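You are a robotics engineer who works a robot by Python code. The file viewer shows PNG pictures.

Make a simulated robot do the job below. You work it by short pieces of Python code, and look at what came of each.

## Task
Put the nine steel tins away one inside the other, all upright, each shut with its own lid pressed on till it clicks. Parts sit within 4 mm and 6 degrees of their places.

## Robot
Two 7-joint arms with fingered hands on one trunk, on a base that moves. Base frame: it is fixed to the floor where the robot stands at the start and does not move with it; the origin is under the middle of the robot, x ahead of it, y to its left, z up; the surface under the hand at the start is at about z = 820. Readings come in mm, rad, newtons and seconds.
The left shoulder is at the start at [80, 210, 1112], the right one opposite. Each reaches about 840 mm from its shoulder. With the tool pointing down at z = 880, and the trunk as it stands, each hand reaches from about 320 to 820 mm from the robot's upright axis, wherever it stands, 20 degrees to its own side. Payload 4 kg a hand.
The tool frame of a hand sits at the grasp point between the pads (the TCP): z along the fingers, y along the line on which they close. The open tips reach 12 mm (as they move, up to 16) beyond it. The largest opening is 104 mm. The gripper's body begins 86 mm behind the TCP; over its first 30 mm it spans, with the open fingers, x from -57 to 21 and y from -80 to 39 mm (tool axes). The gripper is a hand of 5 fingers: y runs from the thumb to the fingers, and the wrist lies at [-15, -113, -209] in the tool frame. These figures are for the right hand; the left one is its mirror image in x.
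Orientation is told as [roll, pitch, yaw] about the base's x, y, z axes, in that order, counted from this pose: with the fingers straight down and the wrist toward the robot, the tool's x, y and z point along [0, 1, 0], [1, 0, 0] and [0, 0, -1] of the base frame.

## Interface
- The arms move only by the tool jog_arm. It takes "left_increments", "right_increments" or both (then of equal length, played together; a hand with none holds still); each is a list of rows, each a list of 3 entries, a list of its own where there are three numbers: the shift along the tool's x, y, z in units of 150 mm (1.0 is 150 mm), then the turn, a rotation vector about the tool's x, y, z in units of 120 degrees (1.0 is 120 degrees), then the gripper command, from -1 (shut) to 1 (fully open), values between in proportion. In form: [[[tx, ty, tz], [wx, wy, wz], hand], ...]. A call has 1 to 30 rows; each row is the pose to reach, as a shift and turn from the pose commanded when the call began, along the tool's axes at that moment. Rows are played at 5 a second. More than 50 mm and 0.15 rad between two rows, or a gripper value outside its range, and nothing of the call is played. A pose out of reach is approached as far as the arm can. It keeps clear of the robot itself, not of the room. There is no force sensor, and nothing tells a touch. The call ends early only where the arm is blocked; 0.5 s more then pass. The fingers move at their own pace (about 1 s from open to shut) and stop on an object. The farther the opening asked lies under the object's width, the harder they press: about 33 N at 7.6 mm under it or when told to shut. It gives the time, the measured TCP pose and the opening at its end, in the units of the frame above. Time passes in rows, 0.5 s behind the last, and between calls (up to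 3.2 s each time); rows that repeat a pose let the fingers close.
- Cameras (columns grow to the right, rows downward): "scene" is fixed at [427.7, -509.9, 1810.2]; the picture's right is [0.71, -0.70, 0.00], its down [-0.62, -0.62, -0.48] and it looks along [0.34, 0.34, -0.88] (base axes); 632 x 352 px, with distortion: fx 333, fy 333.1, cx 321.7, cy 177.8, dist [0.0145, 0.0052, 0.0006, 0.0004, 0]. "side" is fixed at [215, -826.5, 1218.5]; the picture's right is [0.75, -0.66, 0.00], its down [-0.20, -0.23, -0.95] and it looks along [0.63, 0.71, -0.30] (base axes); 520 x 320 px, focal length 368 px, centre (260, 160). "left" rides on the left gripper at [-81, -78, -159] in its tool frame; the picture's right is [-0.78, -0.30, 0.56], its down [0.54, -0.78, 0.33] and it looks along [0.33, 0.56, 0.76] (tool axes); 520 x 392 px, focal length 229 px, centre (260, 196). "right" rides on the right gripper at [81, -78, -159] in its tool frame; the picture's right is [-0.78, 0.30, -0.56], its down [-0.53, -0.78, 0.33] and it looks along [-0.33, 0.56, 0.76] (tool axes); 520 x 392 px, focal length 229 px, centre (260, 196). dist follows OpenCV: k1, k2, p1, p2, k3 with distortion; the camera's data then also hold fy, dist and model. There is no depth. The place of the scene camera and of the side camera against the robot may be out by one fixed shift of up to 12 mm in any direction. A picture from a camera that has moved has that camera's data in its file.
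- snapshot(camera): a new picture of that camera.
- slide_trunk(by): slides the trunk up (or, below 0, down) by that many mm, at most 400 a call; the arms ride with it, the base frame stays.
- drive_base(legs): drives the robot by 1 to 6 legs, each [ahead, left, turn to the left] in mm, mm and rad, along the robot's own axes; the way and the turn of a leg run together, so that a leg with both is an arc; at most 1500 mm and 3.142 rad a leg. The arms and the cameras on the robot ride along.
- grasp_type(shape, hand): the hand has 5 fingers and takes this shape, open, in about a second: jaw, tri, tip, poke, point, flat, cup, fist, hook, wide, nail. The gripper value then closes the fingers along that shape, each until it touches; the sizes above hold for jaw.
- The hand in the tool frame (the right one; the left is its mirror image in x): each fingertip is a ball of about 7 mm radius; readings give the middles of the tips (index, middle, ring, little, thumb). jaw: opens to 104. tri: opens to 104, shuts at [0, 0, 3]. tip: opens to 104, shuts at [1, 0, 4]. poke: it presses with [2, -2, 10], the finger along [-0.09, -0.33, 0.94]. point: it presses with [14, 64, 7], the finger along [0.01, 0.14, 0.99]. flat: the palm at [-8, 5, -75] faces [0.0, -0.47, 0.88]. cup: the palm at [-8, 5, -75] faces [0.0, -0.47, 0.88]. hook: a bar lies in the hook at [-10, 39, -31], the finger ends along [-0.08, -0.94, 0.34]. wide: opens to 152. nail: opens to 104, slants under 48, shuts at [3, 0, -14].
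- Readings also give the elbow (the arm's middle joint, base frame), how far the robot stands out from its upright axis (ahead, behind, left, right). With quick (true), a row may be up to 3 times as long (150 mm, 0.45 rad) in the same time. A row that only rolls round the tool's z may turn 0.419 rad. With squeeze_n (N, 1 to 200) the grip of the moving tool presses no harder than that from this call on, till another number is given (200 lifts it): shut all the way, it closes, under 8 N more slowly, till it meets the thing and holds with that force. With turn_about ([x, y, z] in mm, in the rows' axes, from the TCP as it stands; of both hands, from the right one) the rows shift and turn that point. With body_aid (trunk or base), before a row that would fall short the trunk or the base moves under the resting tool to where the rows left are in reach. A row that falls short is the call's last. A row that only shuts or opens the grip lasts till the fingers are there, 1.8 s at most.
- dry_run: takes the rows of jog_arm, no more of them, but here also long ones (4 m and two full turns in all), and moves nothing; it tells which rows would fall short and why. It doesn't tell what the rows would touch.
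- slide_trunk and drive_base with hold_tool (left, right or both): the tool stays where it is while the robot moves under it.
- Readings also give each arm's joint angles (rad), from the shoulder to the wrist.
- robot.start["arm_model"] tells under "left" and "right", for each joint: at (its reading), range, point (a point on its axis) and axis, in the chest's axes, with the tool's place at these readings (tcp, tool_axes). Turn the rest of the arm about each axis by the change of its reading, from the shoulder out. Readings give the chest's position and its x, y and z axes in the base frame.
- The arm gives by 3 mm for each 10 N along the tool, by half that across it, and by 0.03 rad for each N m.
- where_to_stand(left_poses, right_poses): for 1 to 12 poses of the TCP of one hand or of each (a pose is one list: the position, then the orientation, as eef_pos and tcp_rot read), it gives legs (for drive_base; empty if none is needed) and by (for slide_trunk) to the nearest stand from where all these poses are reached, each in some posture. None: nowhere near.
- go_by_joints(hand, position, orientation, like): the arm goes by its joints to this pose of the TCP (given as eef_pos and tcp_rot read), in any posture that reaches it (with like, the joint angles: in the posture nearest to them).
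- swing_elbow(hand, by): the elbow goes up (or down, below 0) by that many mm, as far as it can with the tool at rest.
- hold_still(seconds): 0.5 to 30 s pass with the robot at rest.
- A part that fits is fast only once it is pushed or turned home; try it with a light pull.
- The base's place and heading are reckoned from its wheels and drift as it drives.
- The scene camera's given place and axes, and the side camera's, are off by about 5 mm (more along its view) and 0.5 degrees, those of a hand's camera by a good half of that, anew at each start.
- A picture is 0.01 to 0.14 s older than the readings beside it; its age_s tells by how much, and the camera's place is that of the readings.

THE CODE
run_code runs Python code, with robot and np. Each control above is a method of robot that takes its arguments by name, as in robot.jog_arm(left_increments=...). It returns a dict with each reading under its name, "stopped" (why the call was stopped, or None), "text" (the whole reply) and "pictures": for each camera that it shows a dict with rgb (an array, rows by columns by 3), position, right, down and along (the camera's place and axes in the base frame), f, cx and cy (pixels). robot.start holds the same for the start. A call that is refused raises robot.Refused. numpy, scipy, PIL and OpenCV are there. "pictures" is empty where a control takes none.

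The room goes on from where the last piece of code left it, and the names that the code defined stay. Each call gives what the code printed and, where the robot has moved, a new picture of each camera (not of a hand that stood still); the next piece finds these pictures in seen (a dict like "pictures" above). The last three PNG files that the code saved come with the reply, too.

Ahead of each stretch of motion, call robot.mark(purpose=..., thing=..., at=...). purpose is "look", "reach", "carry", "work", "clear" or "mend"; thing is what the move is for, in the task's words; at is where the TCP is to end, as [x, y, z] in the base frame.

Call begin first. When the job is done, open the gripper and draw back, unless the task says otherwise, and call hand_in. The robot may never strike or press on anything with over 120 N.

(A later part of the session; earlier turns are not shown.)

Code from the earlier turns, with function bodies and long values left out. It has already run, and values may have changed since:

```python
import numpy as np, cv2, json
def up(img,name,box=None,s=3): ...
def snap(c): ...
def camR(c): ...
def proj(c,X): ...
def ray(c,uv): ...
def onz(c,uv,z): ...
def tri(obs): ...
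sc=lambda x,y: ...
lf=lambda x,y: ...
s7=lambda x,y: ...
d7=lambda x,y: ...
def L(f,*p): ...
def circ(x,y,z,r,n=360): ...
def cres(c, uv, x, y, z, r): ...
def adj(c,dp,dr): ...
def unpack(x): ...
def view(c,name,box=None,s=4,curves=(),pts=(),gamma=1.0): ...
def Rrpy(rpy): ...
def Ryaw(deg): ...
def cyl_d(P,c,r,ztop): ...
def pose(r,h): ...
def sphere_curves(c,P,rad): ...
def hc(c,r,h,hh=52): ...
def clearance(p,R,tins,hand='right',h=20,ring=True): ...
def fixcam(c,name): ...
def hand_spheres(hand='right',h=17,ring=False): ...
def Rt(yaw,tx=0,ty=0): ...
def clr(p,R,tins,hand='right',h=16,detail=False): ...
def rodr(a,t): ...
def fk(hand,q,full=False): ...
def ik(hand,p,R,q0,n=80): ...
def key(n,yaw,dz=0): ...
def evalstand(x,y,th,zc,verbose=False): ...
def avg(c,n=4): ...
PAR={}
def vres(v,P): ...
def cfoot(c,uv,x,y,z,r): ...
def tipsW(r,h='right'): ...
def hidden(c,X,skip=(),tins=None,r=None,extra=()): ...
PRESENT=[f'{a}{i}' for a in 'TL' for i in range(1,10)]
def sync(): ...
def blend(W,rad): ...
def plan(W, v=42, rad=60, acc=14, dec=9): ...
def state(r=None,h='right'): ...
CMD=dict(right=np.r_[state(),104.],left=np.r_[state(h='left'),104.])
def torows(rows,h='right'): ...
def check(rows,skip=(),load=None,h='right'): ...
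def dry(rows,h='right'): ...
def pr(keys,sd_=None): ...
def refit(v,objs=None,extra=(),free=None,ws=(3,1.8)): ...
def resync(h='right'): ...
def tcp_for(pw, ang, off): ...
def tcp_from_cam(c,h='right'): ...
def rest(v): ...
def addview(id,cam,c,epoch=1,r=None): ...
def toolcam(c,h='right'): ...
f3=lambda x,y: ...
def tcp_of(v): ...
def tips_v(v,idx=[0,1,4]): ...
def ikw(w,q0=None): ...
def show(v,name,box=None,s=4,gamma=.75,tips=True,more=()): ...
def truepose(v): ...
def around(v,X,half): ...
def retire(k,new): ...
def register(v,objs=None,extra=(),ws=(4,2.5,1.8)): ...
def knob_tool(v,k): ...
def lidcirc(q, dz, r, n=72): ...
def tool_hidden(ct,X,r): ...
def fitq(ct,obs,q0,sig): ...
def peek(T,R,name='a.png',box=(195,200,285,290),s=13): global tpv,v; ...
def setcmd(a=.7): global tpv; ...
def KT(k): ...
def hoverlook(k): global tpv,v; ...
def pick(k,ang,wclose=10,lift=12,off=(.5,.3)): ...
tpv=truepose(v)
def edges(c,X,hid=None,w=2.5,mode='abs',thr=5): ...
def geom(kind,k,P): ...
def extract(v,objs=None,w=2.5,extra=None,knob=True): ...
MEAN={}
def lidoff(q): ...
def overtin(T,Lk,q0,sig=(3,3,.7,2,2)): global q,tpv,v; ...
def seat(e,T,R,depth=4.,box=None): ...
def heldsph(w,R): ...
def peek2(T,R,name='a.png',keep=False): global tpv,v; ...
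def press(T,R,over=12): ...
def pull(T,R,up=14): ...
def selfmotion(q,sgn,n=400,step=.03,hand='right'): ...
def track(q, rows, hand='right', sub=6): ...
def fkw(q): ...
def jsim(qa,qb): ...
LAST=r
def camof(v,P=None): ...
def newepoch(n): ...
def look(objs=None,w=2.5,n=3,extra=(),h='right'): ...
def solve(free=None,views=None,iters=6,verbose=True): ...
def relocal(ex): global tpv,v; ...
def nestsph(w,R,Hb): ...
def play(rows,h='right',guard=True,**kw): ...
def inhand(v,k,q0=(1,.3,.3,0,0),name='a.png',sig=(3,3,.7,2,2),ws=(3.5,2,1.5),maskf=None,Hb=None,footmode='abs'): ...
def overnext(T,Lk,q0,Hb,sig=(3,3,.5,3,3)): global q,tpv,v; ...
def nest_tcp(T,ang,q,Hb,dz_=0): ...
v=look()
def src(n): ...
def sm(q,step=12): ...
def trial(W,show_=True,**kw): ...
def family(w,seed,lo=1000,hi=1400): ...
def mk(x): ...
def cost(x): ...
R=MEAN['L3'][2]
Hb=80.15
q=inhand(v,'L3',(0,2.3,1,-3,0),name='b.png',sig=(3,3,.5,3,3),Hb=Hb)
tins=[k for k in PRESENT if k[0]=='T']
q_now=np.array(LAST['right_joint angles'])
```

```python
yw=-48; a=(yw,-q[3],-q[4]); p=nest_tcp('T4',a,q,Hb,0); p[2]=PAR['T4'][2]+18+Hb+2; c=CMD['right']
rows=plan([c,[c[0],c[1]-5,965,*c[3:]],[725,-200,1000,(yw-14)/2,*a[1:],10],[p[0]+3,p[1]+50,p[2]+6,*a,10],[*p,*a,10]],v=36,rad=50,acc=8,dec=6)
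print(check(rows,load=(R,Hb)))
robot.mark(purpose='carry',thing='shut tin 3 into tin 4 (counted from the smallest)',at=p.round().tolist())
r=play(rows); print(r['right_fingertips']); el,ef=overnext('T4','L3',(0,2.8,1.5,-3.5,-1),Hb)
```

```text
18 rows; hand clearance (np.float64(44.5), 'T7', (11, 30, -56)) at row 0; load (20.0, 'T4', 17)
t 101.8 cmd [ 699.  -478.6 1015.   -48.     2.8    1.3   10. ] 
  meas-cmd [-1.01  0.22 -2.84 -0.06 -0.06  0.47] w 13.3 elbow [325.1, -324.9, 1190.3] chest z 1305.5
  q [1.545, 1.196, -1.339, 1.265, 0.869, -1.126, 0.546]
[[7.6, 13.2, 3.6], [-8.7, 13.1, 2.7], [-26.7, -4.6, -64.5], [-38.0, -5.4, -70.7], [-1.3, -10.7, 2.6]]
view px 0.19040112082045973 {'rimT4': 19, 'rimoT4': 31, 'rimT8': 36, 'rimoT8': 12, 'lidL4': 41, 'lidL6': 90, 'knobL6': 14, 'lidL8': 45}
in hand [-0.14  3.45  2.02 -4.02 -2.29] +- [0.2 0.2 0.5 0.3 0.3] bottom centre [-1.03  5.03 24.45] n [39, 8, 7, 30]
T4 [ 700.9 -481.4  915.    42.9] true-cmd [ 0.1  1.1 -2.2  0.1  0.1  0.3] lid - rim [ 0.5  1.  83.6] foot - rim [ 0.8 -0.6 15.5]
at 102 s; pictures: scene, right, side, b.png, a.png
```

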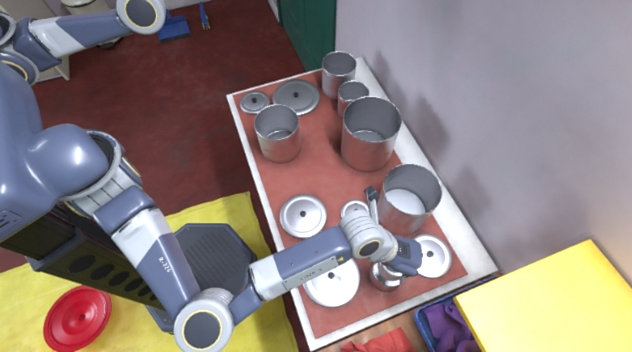

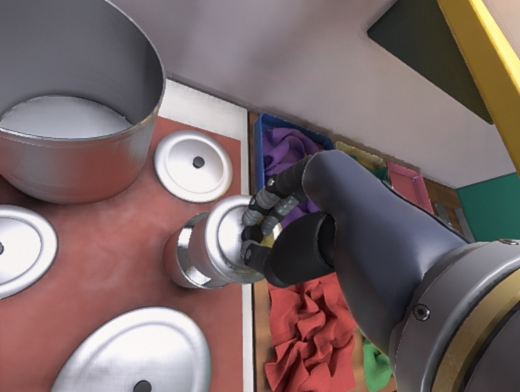

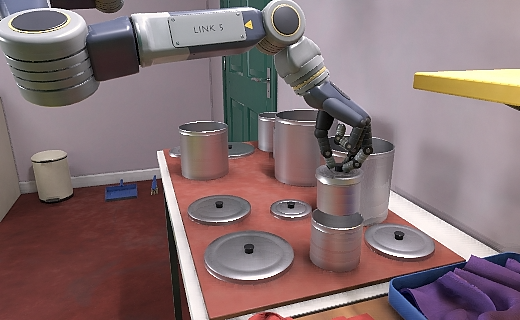

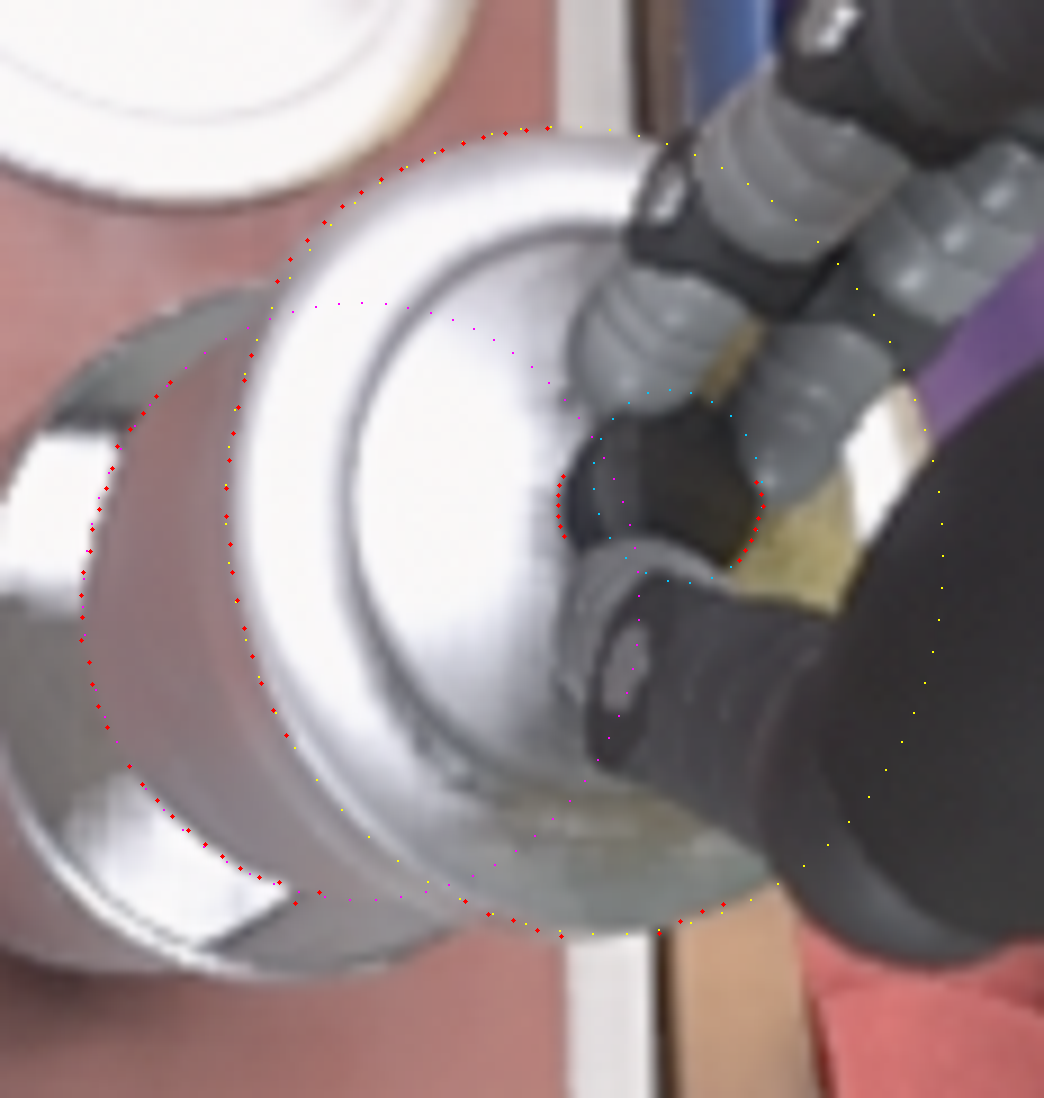

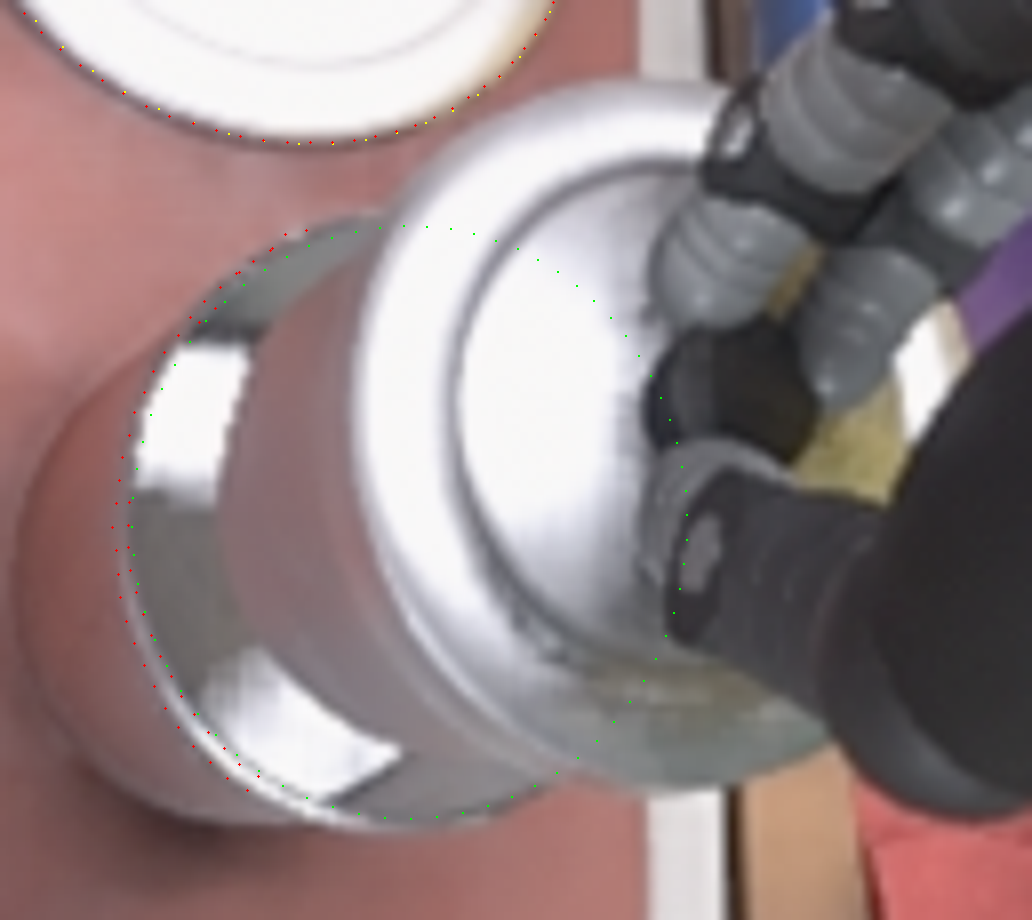

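```python
def lower(T,q,Hb,R,dz_=0.,w=None,bias=(0,0)):
    global p,a
    setcmd(1.); c=CMD['right']; w=c[6] if w is None else w
    a=(c[3],c[4]-(tpv[4]+q[3]),c[5]-(tpv[5]+q[4])); at=(tpv[3],-q[3],-q[4])
    p=nest_tcp(T,at,q,Hb,dz_)+np.r_[bias,0]
    rows=plan([c,[*p[:2],c[2]-14,*a,w],[*p[:2],p[2]+5,*a,w]],v=22,rad=6,acc=6,dec=4)
    rows=np.r_[rows[:-1],[[*p[:2],p[2]+d_,*a,w] for d_ in (4,1.8,0)]]
    print(check(rows,skip=(T,)),p.round(1),np.round(a,1))
    robot.mark(purpose='carry',thing=f'shut tin {int(T[1])-1} into tin {T[1]} (counted from the smallest)',at=p.round().tolist())
    r=play(rows); print(r['right_fingertips']); rt=peek2(T,R+8)
    p_,R_=tcp_of(v); q2=inhand(v,'L%d'%(int(T[1])-1),q,name='b.png',sig=(3,3,.5,.7,.7))
    print('lid centre - tin',(R_@lidcirc(q2,12,0,1)[0]+p_-PAR[T][:3]).round(1),'foot z',(R_@lidcirc(q2,Hb,0,1)[0]+p_)[2].round(1)); return q2
q2=lower('T4',q,Hb,R,0.)
```

```text
11 rows; hand clearance (np.float64(105.4), 'T8', (12, 23, -74)) at row 7 [ 698.7 -478.9  913.8] [-48.   4.   2.]
t 104.2 cmd [ 698.7 -478.9  913.8  -48.     4.     2.    10. ] 
  meas-cmd [-0.35 -1.01  1.2   0.02  0.    0.48] w 13.4 elbow [335.3, -310.9, 1148.0] chest z 1305.2
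  q [1.511, 1.051, -1.414, 1.098, 0.806, -0.923, 0.508]
[[7.6, 13.2, 3.6], [-8.7, 13.1, 2.7], [-26.7, -4.6, -64.5], [-38.0, -5.4, -70.7], [-1.3, -10.7, 2.6]]
true [ 699.3 -478.3  915.5  -47.9    3.9    2.3] true-cmd [ 0.6  0.6  1.7  0.1 -0.   0.3] rim in tool [-0.9  3.3  0.2]
in hand [ 1.13  2.52 -0.1  -3.87 -0.05] +- [0.3 0.5 1.1 0.7 2.7] bottom centre [ 1.11  4.05 22.35] n [26, 8, 7]
lid centre - tin [  1.3   2.2 -11.5] foot z 835.4
at 104 s; pictures: scene, right, side, a.png, b.png
```

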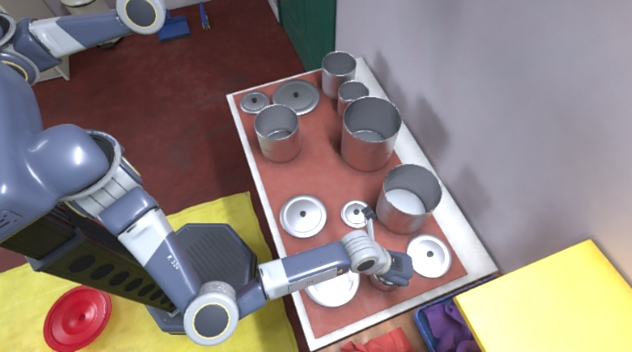

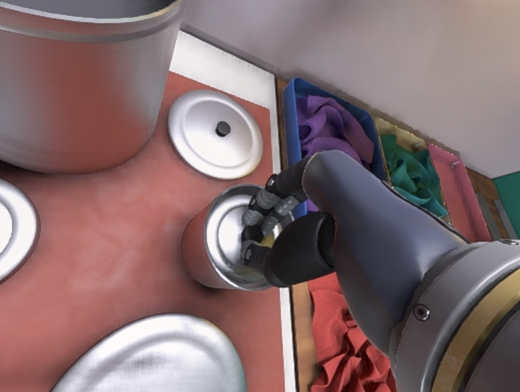

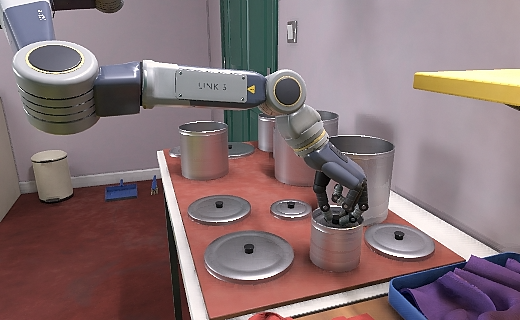

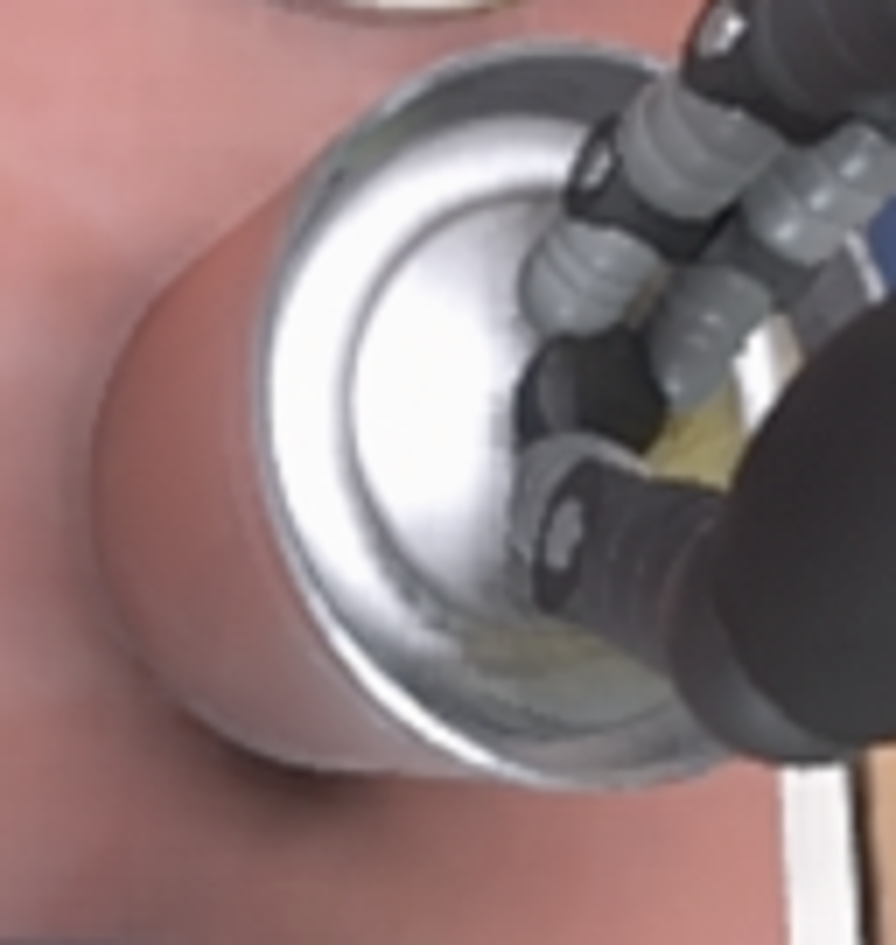

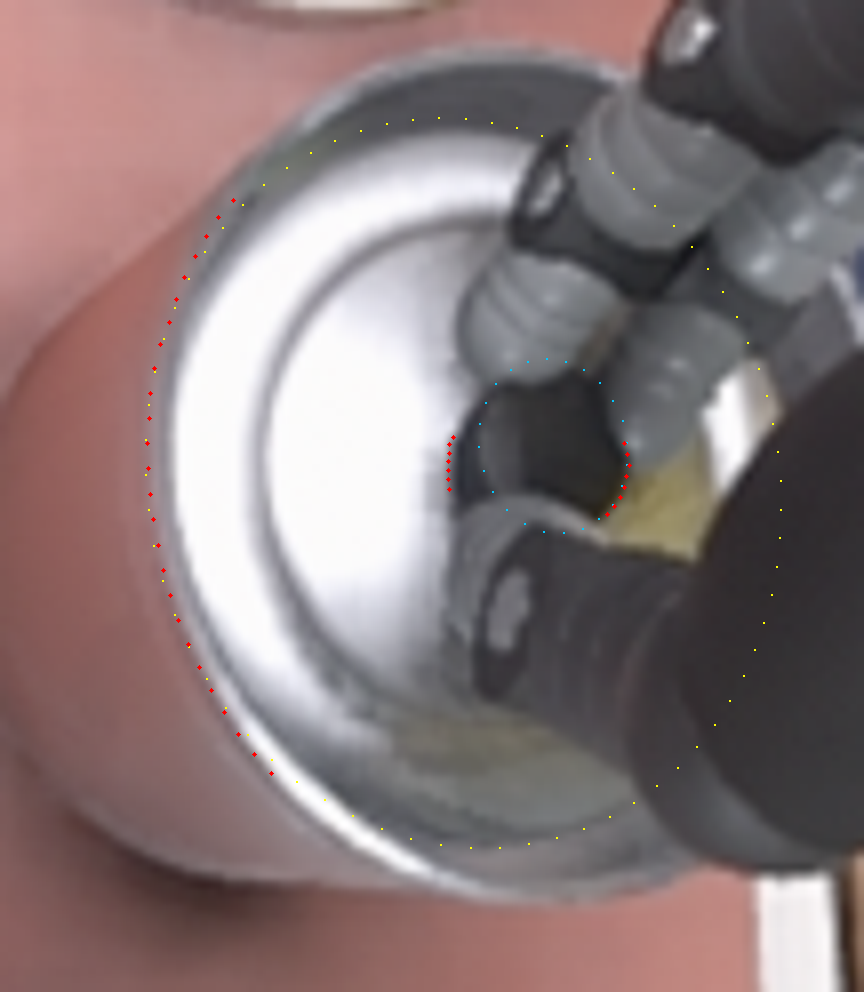

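```python
def letgo(T):
    c=CMD['right'].copy()
    return np.array([[*c[:2],c[2]+1.0,*c[3:6],18],[*c[:2],c[2]+1.6,*c[3:6],18]])
tins=[k for k in PRESENT if k[0]=='T']; q_now=np.array(LAST['right_joint angles'])
c=CMD['right'].copy(); r0=letgo('T4'); ang=(-62,0,0); pL=tcp_for(KT('L4'),ang,[.5,.8,13])
W=[r0[-1],[c[0],c[1],932,*c[3:6],19],[c[0]+4,c[1]+12,955,-50,2,1,26],[735,-350,945,-60,0,0,26],[pL[0]-3,pL[1]+1,905,*ang,26],[*pL[:2],880,*ang,26],[*pL,*ang,26]]
rows=np.r_[r0,plan(W,v=36,rad=25,acc=8,dec=7)]
print(check(rows[6:]),check(rows,skip=('T4',))); print(np.c_[track(q_now,rows),rows[:,6]].round(2)); dry(rows)
```

```text
9 rows; hand clearance (np.float64(13.8), 'T8', (10, 40, -38)) at row 7 15 rows; hand clearance (np.float64(13.8), 'T8', (10, 40, -38)) at row 13
[[ 698.75 -478.89  914.8   -48.      1.51    1.05   -1.42    1.1     0.8    -0.93    0.52 1152.19   18.  ]
 [ 698.75 -478.89  915.4   -48.      1.51    1.06   -1.42    1.1     0.8    -0.93    0.52 1152.41   18.  ]
 [ 698.76 -478.84  919.58  -48.01    1.51    1.06   -1.41    1.11    0.8    -0.94    0.52 1153.95   18.27]
 [ 699.24 -477.42  930.94  -48.24    1.51    1.08   -1.41    1.14    0.8    -0.97    0.54 1157.56   19.62]
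 [ 701.75 -469.71  947.57  -49.45    1.53    1.09   -1.41    1.21    0.75   -1.02    0.62 1160.72   23.76]
 [ 708.56 -445.82  953.13  -51.8     1.52    1.07   -1.43    1.31    0.65   -1.08    0.76 1156.52   25.98]
 [ 717.28 -414.23  950.5   -54.5     1.49    1.04   -1.45    1.39    0.55   -1.16    0.92 1148.27   26.  ]
 [ 726.39 -381.21  947.67  -57.33    1.44    1.     -1.47    1.45    0.45   -1.25    1.06 1140.18   26.  ]
 [ 737.72 -349.51  941.7   -59.77    1.36    0.97   -1.48    1.48    0.38   -1.33    1.19 1132.68   26.  ]
 [ 754.71 -324.1   926.93  -60.9     1.27    0.95   -1.48    1.44    0.33   -1.35    1.28 1126.07   26.  ]
 [ 770.1  -303.99  912.39  -61.61    1.18    0.93   -1.48    1.39    0.29   -1.35    1.34 1121.28   26.  ]
 [ 779.64 -293.31  895.26  -61.99    1.13    0.91   -1.48    1.33    0.27   -1.33    1.38 1116.6    26.  ]
 [ 781.31 -293.57  878.92  -62.      1.11    0.89   -1.5     1.28    0.25   -1.29    1.4  1112.33   26.  ]
 [ 781.62 -293.68  868.85  -62.      1.11    0.87   -1.5     1.26    0.24   -1.26    1.41 1109.63   26.  ]
 [ 781.63 -293.68  865.15  -62.      1.11    0.87   -1.5     1.25    0.24   -1.26    1.41 1108.63   26.  ]]
every row is in reach
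right fingertips at the last pose, as now bent (base frame): [[796.0, -303.0, 862.0], [781.0, -311.0, 863.0], [757.0, -304.0, 931.0], [747.0, -307.0, 937.0], [776.0, -286.0, 864.0]]
at 104 s; pictures: scene, side
```

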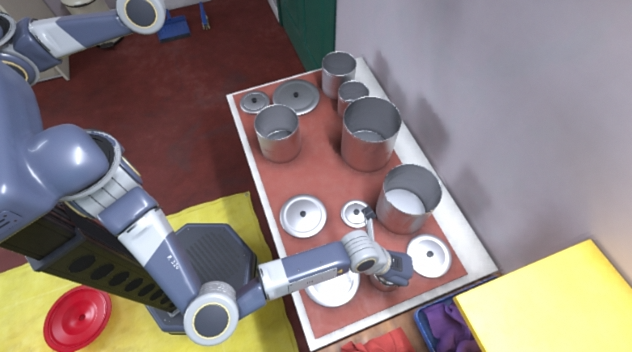

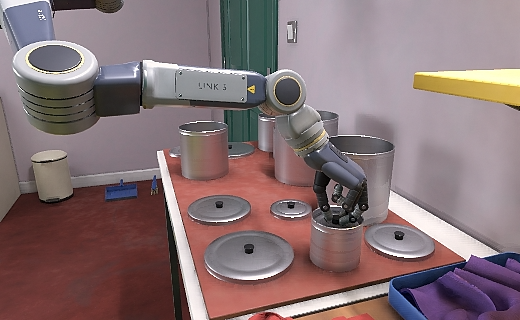

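```python
def letgo():
    c=CMD['right'].copy()
    return np.array([[*c[:2],c[2]+1.0,*c[3:6],26],[*c[:2],c[2]+1.6,*c[3:6],26]])
r0=letgo()
W=[r0[-1],[c[0],c[1],932,*c[3:6],26],[c[0]+4,c[1]+12,955,-50,2,1,26],[735,-350,945,-60,0,0,26],[pL[0]-3,pL[1]+1,905,*ang,26],[*pL[:2],880,*ang,26],[*pL,*ang,26]]
rows=np.r_[r0,plan(W,v=36,rad=25,acc=8,dec=7)]
robot.mark(purpose='reach',thing='lid 4 (counted from the smallest), after letting go of tin 3',at=pL.round().tolist())
r=play(rows); hoverlook('L4')
cs=camof(dict(cam='scene',c=avg('scene'))); t=PAR['T4']; pp=proj(cs,np.r_[circ(t[0],t[1],829,t[3]+20),circ(t[0],t[1],t[2],t[3]+20)]); box=np.r_[pp.min(0),pp.max(0)].astype(int)
view(cs,'c.png',box,14,[circ(*geom('rimo','T4',PAR),60),(circ(t[0],t[1],t[2]-1.5,9.1,16),1)],gamma=1.);
```

```text
t 107.9 cmd [ 781.6 -293.7  865.2  -62.     0.     0.    26. ] 
  meas-cmd [ 1.07 -0.62  0.95  0.23  0.29  0.4 ] w 26.2 elbow [422.9, -266.3, 1109.4] chest z 1304.9
  q [1.119, 0.867, -1.506, 1.257, 0.241, -1.244, 1.403]
view px 0.18439590669390765 {'rimT4': 35, 'rimT8': 41, 'lidL7': 20, 'lidL8': 14, 'lidL4': 57, 'knobL4': 9}
L4 [ 782.4 -294.2   48.4] true-cmd [-0.   0.9  1.3  0.3  0.2  0.3] knob in tool [-0.   1.6 14.3]
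at 108 s; pictures: scene, right, side, b.png, a.png, c.png
```

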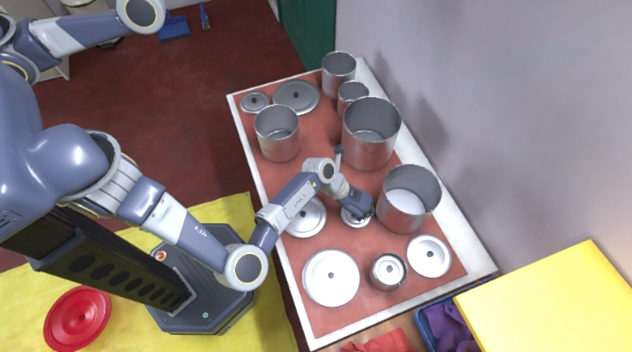

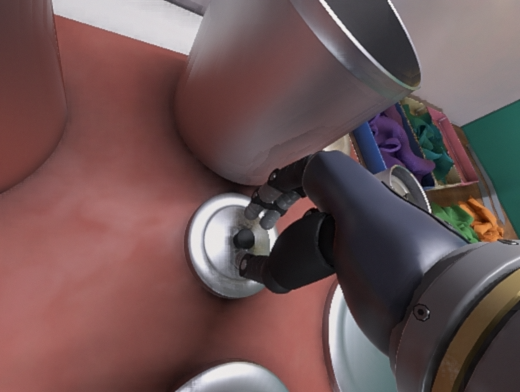

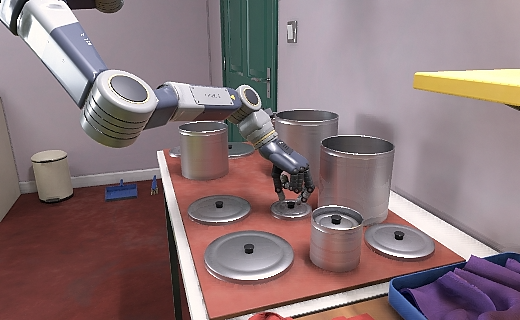

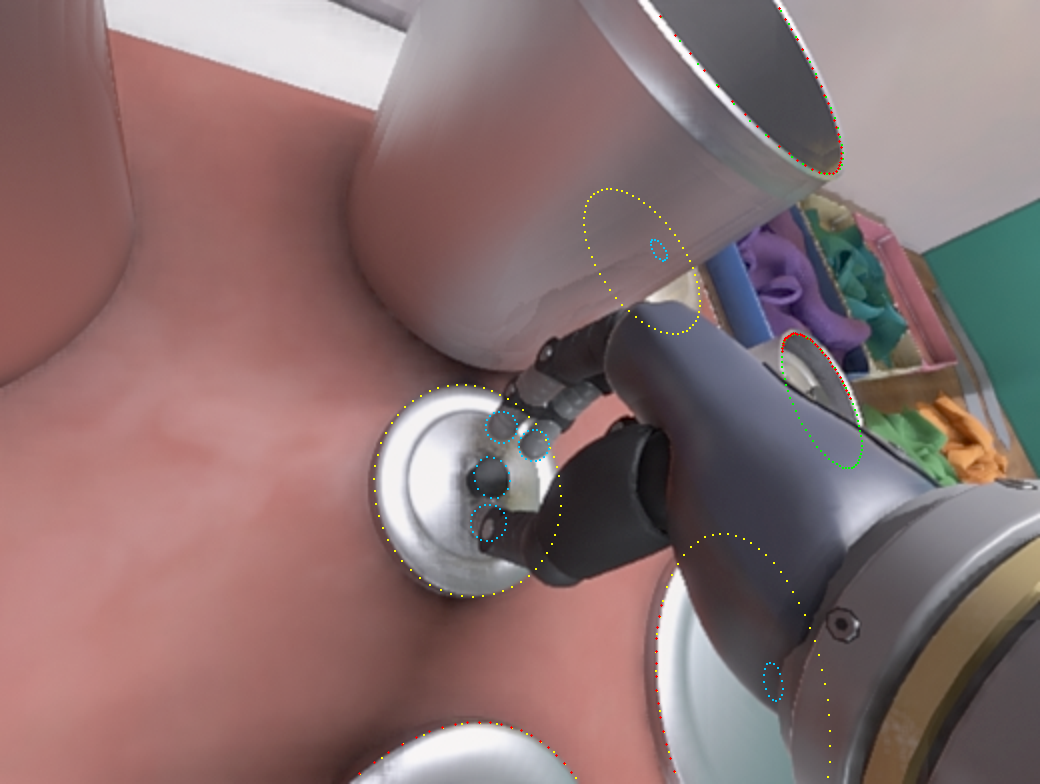

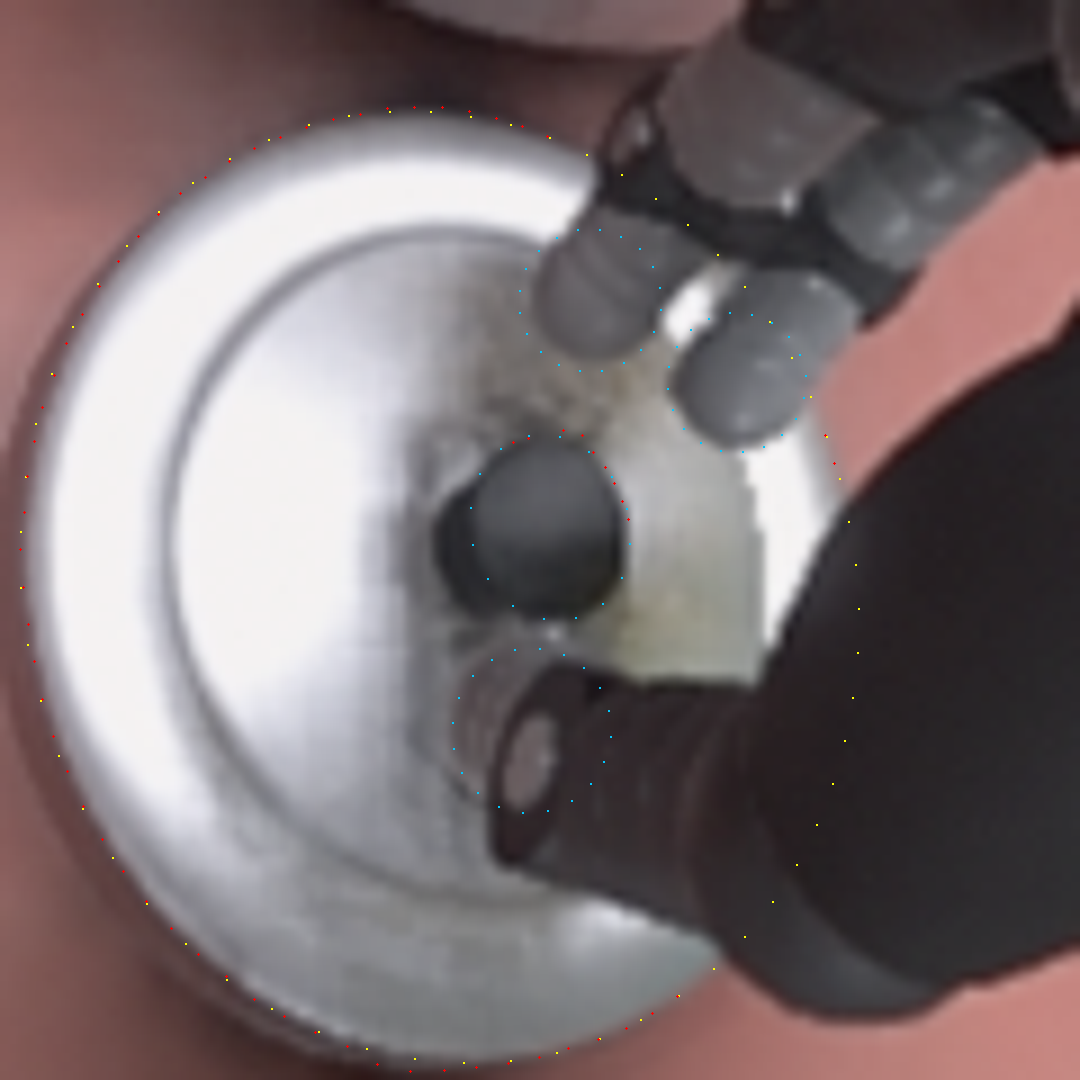

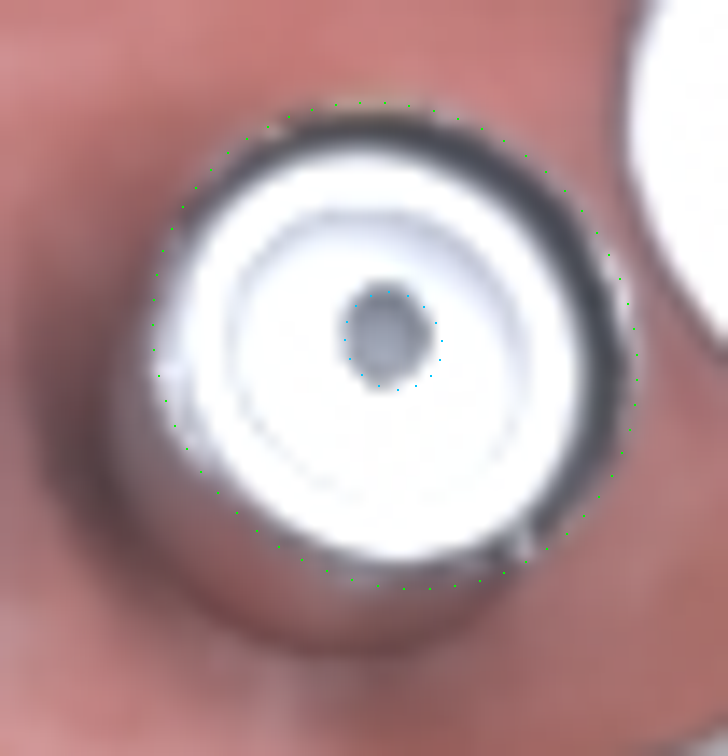

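```python
ok=pick('L4',ang,off=(.3,1.2))
if ok:
    PRESENT.remove('L4'); R=MEAN['L4'][2]; v=look(); register(v,extra=heldsph(CMD['right'],R)); q=inhand(v,'L4',(.3,2,.8,0,0)); setcmd()
```

```text
t 110.3 cmd [ 781.6 -293.2  854.6  -62.     0.     0.    10. ] 
  meas-cmd [ 1.   -1.45 -0.35  0.23  0.29  0.4 ] w 13.2 elbow [421.2, -264.1, 1104.0] chest z 1304.9
  q [1.108, 0.852, -1.506, 1.222, 0.227, -1.215, 1.408]
[[9.8, 12.9, 3.9], [-9.2, 14.1, 4.3], [-25.4, -7.1, -62.4], [-35.5, -7.3, -69.4], [0.7, -12.5, 1.5]]
t 112.0 cmd [ 781.6 -293.2  865.6  -62.     0.     0.    10. ] 
  meas-cmd [ 1.3  -2.95  0.25  0.23  0.17  0.4 ] w 12.9 elbow [423.8, -264.5, 1110.4] chest z 1305.5
  q [1.115, 0.874, -1.51, 1.246, 0.248, -1.237, 1.403]
[[9.1, 11.8, 3.2], [-9.8, 12.3, 3.1], [-24.4, -4.0, -65.9], [-37.1, -5.8, -71.3], [0.7, -12.5, 1.5]]
in hand [-0.58  2.68  1.45 -1.19  2.15] +- [0.2 0.2 0.4 0.6 0.9] bottom centre [ 0.27  3.15 23.93] n [68, 8, 7]
at 112 s; pictures: scene, right, side, a.png
```

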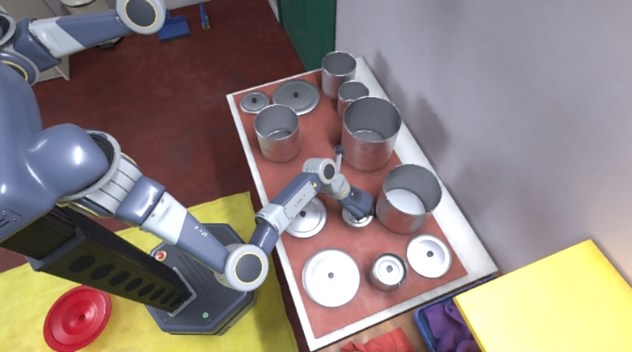

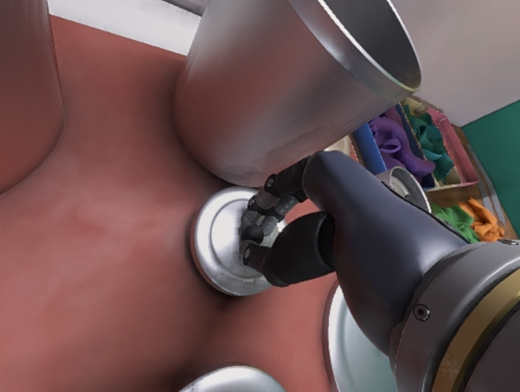

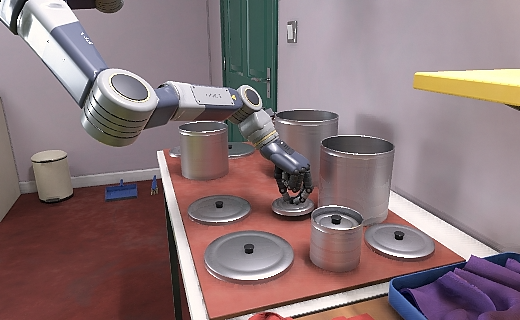

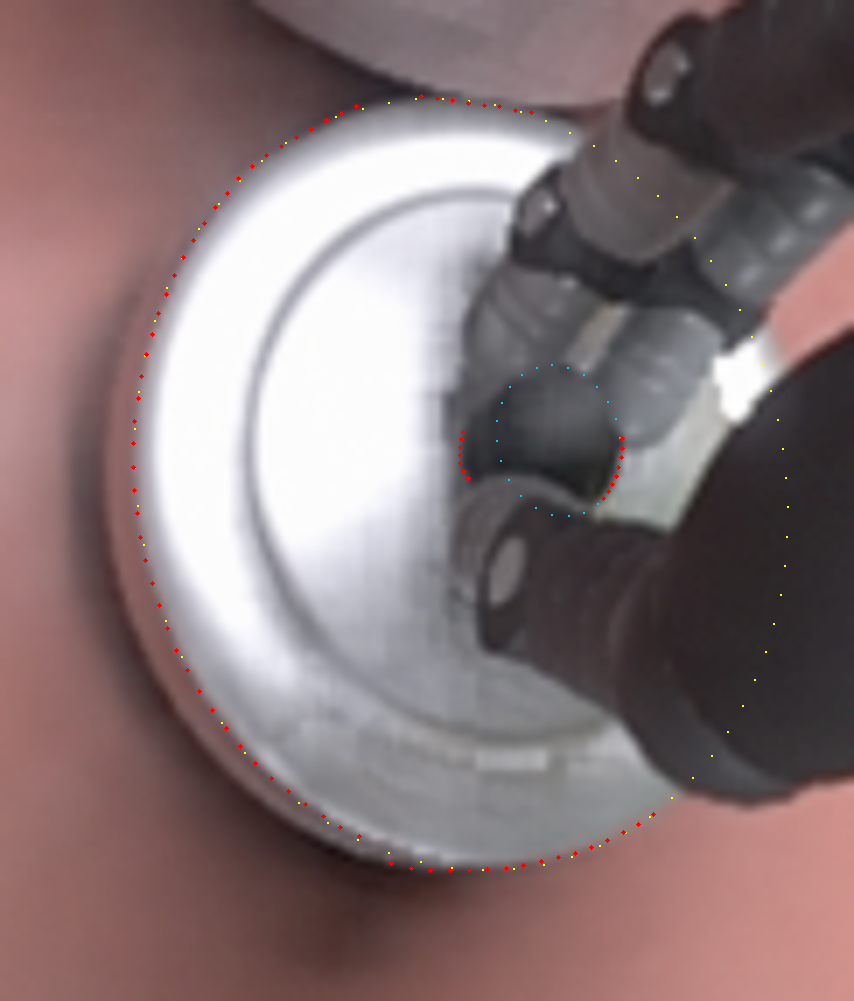

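```python
ang=(-48,0,0); p=tcp_for(PAR['T4'][:3]+[0,0,6],ang,lidoff(q)); c=CMD['right']
rows=plan([c,[c[0]-6,c[1]+2,895,*c[3:]],[738,-345,950,-58,0,0,10],[p[0]+3,p[1]+14,p[2]+12,*ang,10],[*p,*ang,10]],v=32,rad=35,acc=10,dec=6)
print(check(rows,skip=('T4',),load=(R,22)),check(rows,load=(R,22)))
robot.mark(purpose='carry',thing='lid 4 to tin 4 (counted from the smallest)',at=p.round().tolist())
r=play(rows); e=overtin('T4','L4',q*[1,1,.5,1,1])
```

```text
12 rows; hand clearance (np.float64(15.5), 'T8', (10, 38, -38)) at row 0; load (14.8, 'T8', 0) 12 rows; hand clearance (np.float64(15.5), 'T8', (10, 38, -38)) at row 0; load (7.9, 'T4', 11)
t 114.8 cmd [ 698.6 -479.2  945.   -48.     0.     0.    10. ] 
  meas-cmd [-0.51 -1.1  -2.57 -0.36  0.    0.52] w 13.4 elbow [321.7, -313.2, 1157.5] chest z 1305.7
  q [1.557, 1.073, -1.435, 1.216, 0.721, -0.951, 0.597]
in hand [-0.85  2.2   2.07 -4.17  2.08] +- [0.2 0.2 0.5 0.7 1. ] bottom centre [-0.04  3.84 24.49] n [58, 8, 7]
true-cmd [-0.   0.6 -0.8 -0.2  0.1  0.4] lid bottom - rim [0.31 0.04 4.66] tilt deg [ 4.6 -1.4] sd view
at 115 s; pictures: scene, right, side, b.png, a.png
```

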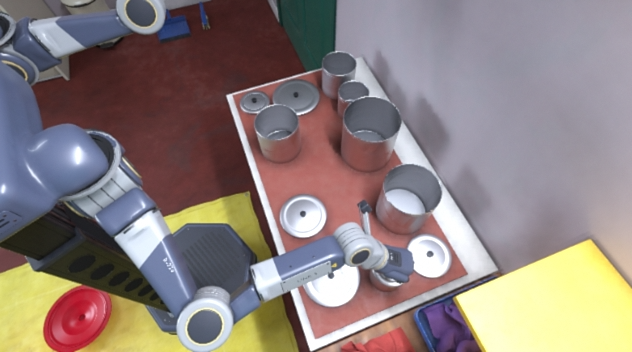

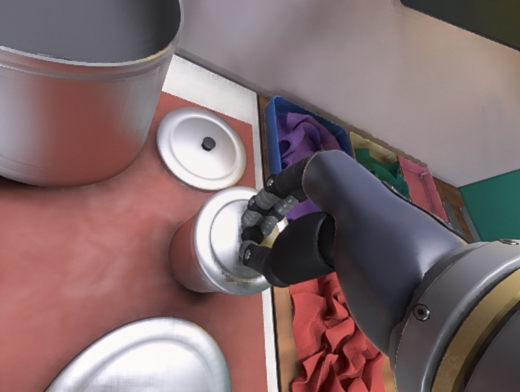

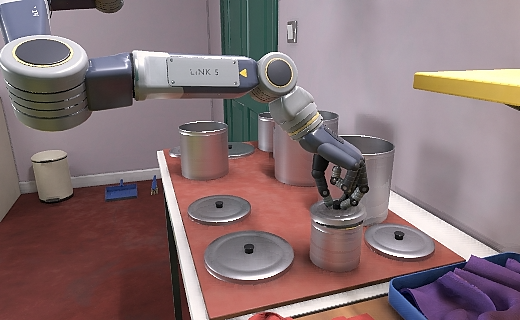

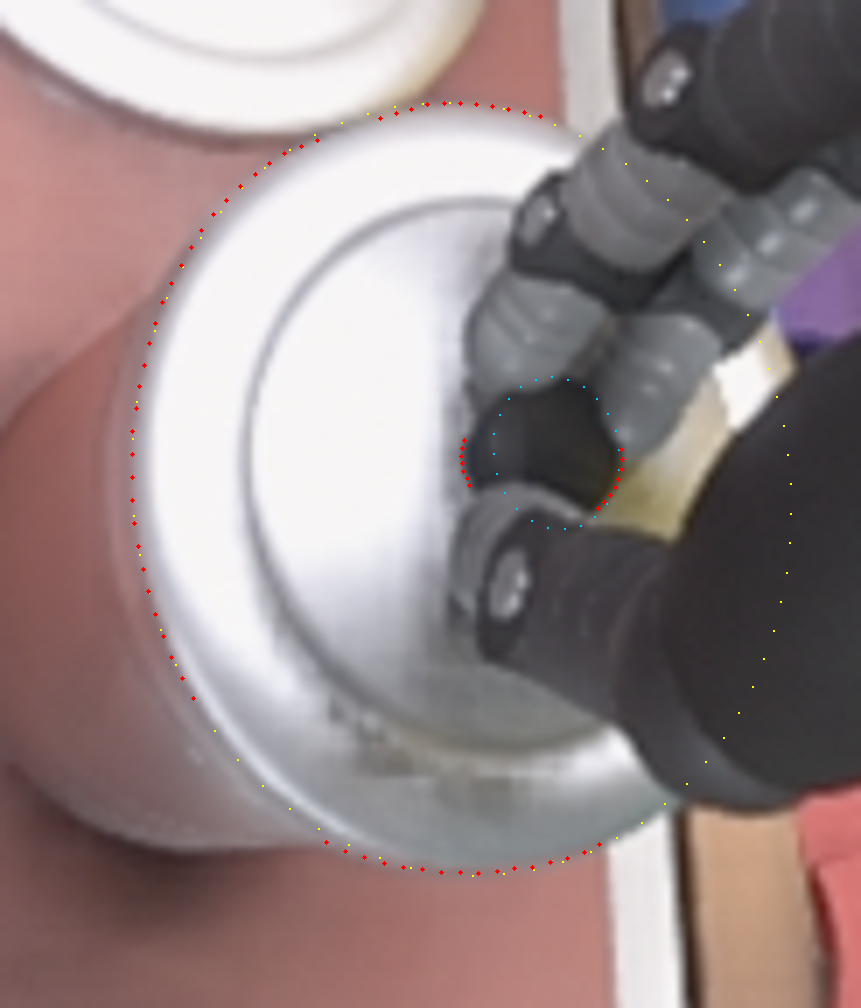

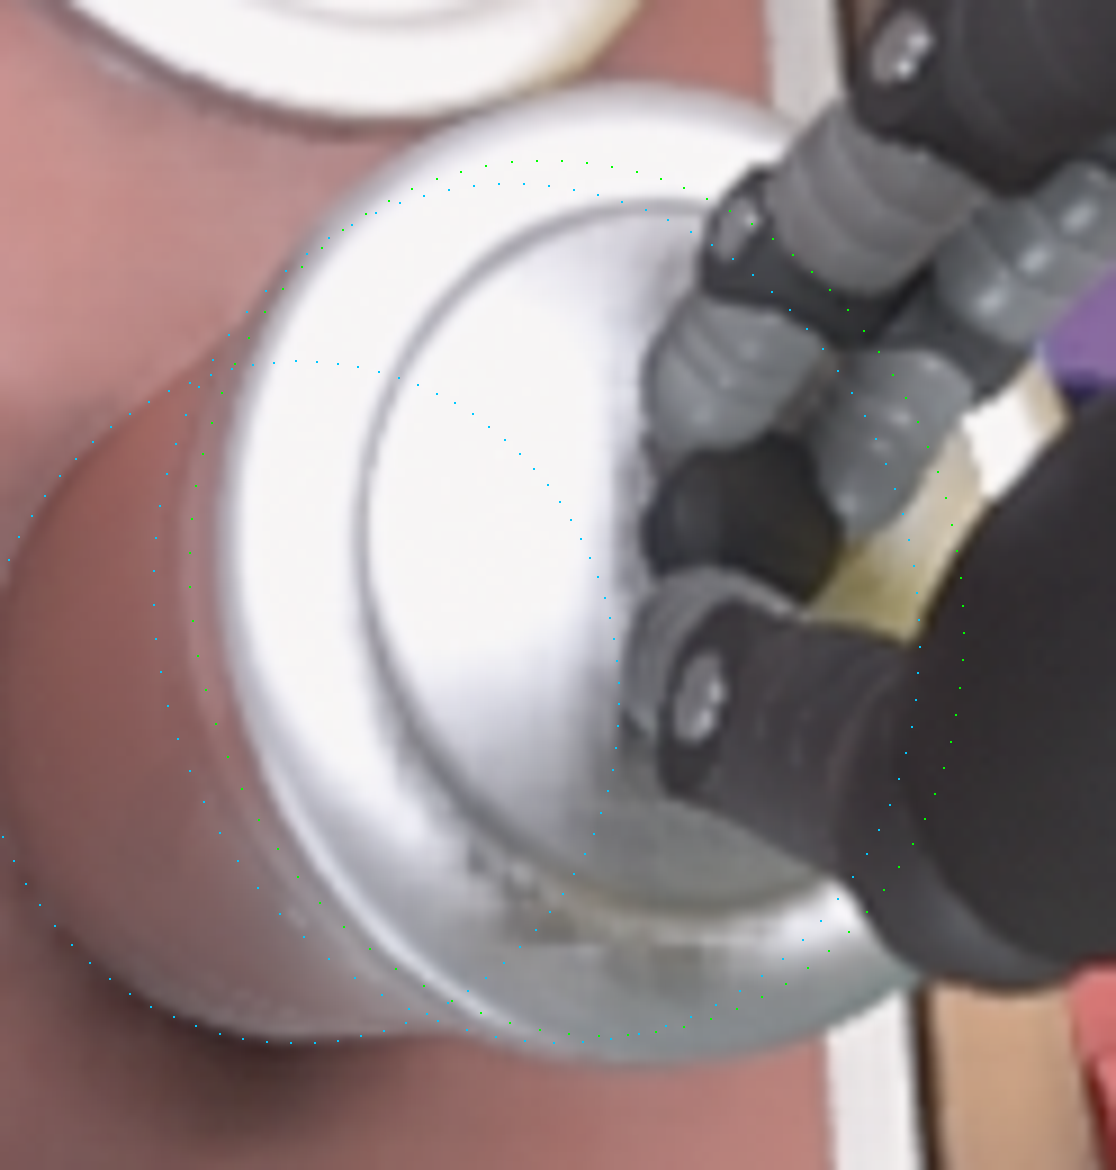

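```python
def sidelid(q,R,T,name='c.png',Hb=None,cam='side'):
    cs=camof(dict(cam=cam,c=avg(cam,4))); p_,R_=tcp_of(v); Wd=lambda X:X@R_.T+p_; t=PAR[T]
    cur=[(Wd(lidcirc(q,22.5,R,70)),2),(Wd(lidcirc(q,0,9.1,12)),1),circ(*geom('rimo',T,PAR),50)]
    if Hb: cur.append((Wd(lidcirc(q,Hb-2,R-3.3,60)),3))
    pp=proj(cs,np.r_[circ(t[0],t[1],t[2]-20,t[3]+20),Wd(lidcirc(q,-15,R+15))]); box=np.r_[pp.min(0),pp.max(0)].astype(int).clip(0)
    view(cs,name,box,int(1100/max(box[2]-box[0],box[3]-box[1])),cur,gamma=.9)
sidelid(q,R,'T4')
```

```text
at 115 s; pictures: c.png
```

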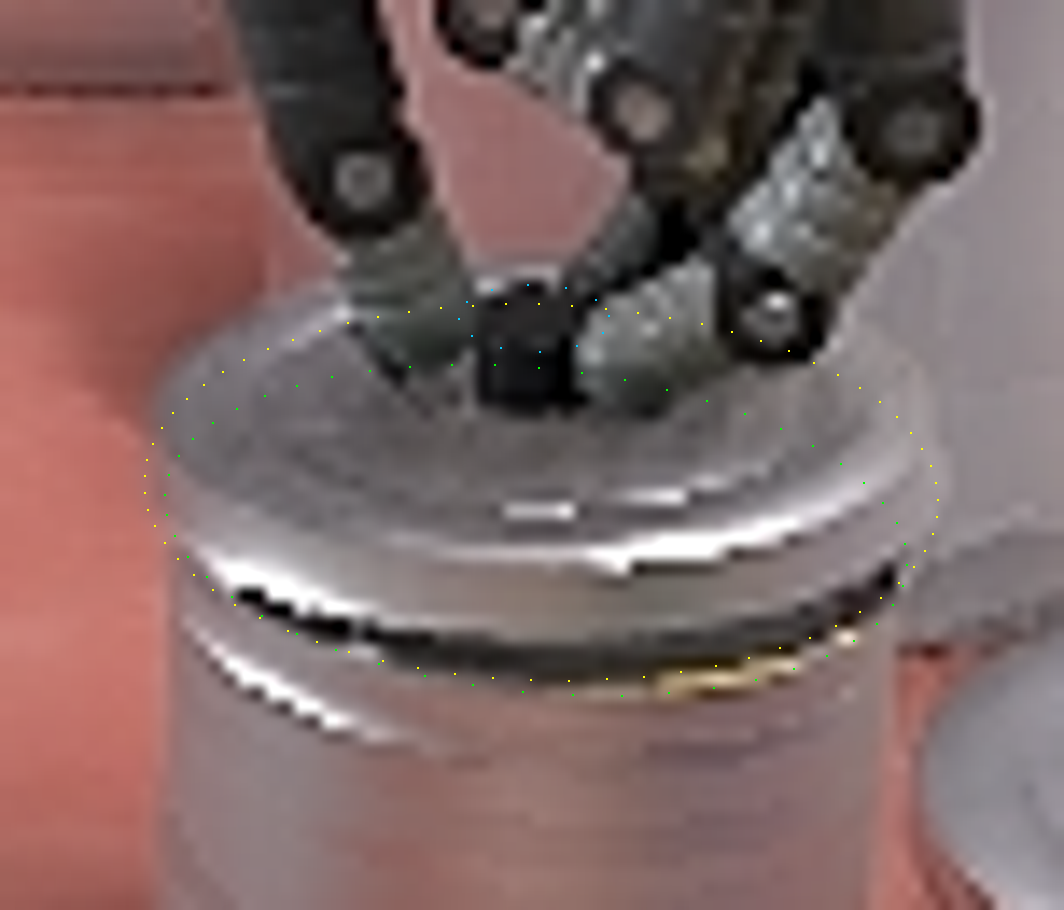

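```python
for sg in (.3,):
    q=inhand(v,'L4',(0,2,1.,-2.8,-.8),name='b.png',sig=(3,3,.4,sg,sg))
sidelid(q,R,'T4')
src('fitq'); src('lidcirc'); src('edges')
```

```text
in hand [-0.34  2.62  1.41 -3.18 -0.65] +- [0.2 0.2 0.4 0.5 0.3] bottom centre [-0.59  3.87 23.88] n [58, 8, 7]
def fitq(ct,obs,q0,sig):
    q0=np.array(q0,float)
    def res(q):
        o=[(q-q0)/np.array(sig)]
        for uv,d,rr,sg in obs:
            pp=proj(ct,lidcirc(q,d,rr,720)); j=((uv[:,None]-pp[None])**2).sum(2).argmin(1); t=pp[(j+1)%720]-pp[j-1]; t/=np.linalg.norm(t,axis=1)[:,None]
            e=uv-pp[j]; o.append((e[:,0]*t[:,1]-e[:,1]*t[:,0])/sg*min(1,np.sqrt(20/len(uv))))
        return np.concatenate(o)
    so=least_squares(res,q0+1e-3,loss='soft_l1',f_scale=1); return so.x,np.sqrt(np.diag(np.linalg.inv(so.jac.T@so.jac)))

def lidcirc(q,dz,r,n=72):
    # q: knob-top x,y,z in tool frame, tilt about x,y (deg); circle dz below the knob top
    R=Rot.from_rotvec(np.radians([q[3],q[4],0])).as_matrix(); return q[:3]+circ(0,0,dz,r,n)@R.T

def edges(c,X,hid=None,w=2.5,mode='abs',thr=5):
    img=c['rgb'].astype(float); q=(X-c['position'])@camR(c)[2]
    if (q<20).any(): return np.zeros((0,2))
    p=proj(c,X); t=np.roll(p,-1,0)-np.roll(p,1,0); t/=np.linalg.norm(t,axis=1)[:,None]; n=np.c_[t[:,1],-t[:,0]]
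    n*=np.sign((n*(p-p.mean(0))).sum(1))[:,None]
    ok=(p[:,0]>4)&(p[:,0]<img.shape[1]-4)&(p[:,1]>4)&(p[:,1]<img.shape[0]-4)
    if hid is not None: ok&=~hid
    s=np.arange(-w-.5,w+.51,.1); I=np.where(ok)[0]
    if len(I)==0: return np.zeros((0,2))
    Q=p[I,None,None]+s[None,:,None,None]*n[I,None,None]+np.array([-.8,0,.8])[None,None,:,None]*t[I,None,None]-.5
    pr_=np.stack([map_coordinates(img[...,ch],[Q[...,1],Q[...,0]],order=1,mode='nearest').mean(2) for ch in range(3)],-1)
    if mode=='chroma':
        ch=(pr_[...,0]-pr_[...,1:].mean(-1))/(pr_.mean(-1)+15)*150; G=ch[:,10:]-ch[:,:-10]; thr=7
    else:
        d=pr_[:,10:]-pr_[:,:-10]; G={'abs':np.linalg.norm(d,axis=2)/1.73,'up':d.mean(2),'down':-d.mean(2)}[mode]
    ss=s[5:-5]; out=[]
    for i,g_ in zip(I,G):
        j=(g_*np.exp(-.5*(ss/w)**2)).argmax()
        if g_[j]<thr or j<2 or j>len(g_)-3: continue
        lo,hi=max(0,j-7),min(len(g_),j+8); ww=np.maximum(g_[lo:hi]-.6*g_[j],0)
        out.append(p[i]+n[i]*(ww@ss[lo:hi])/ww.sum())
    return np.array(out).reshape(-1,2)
at 115 s; pictures: b.png, c.png
```

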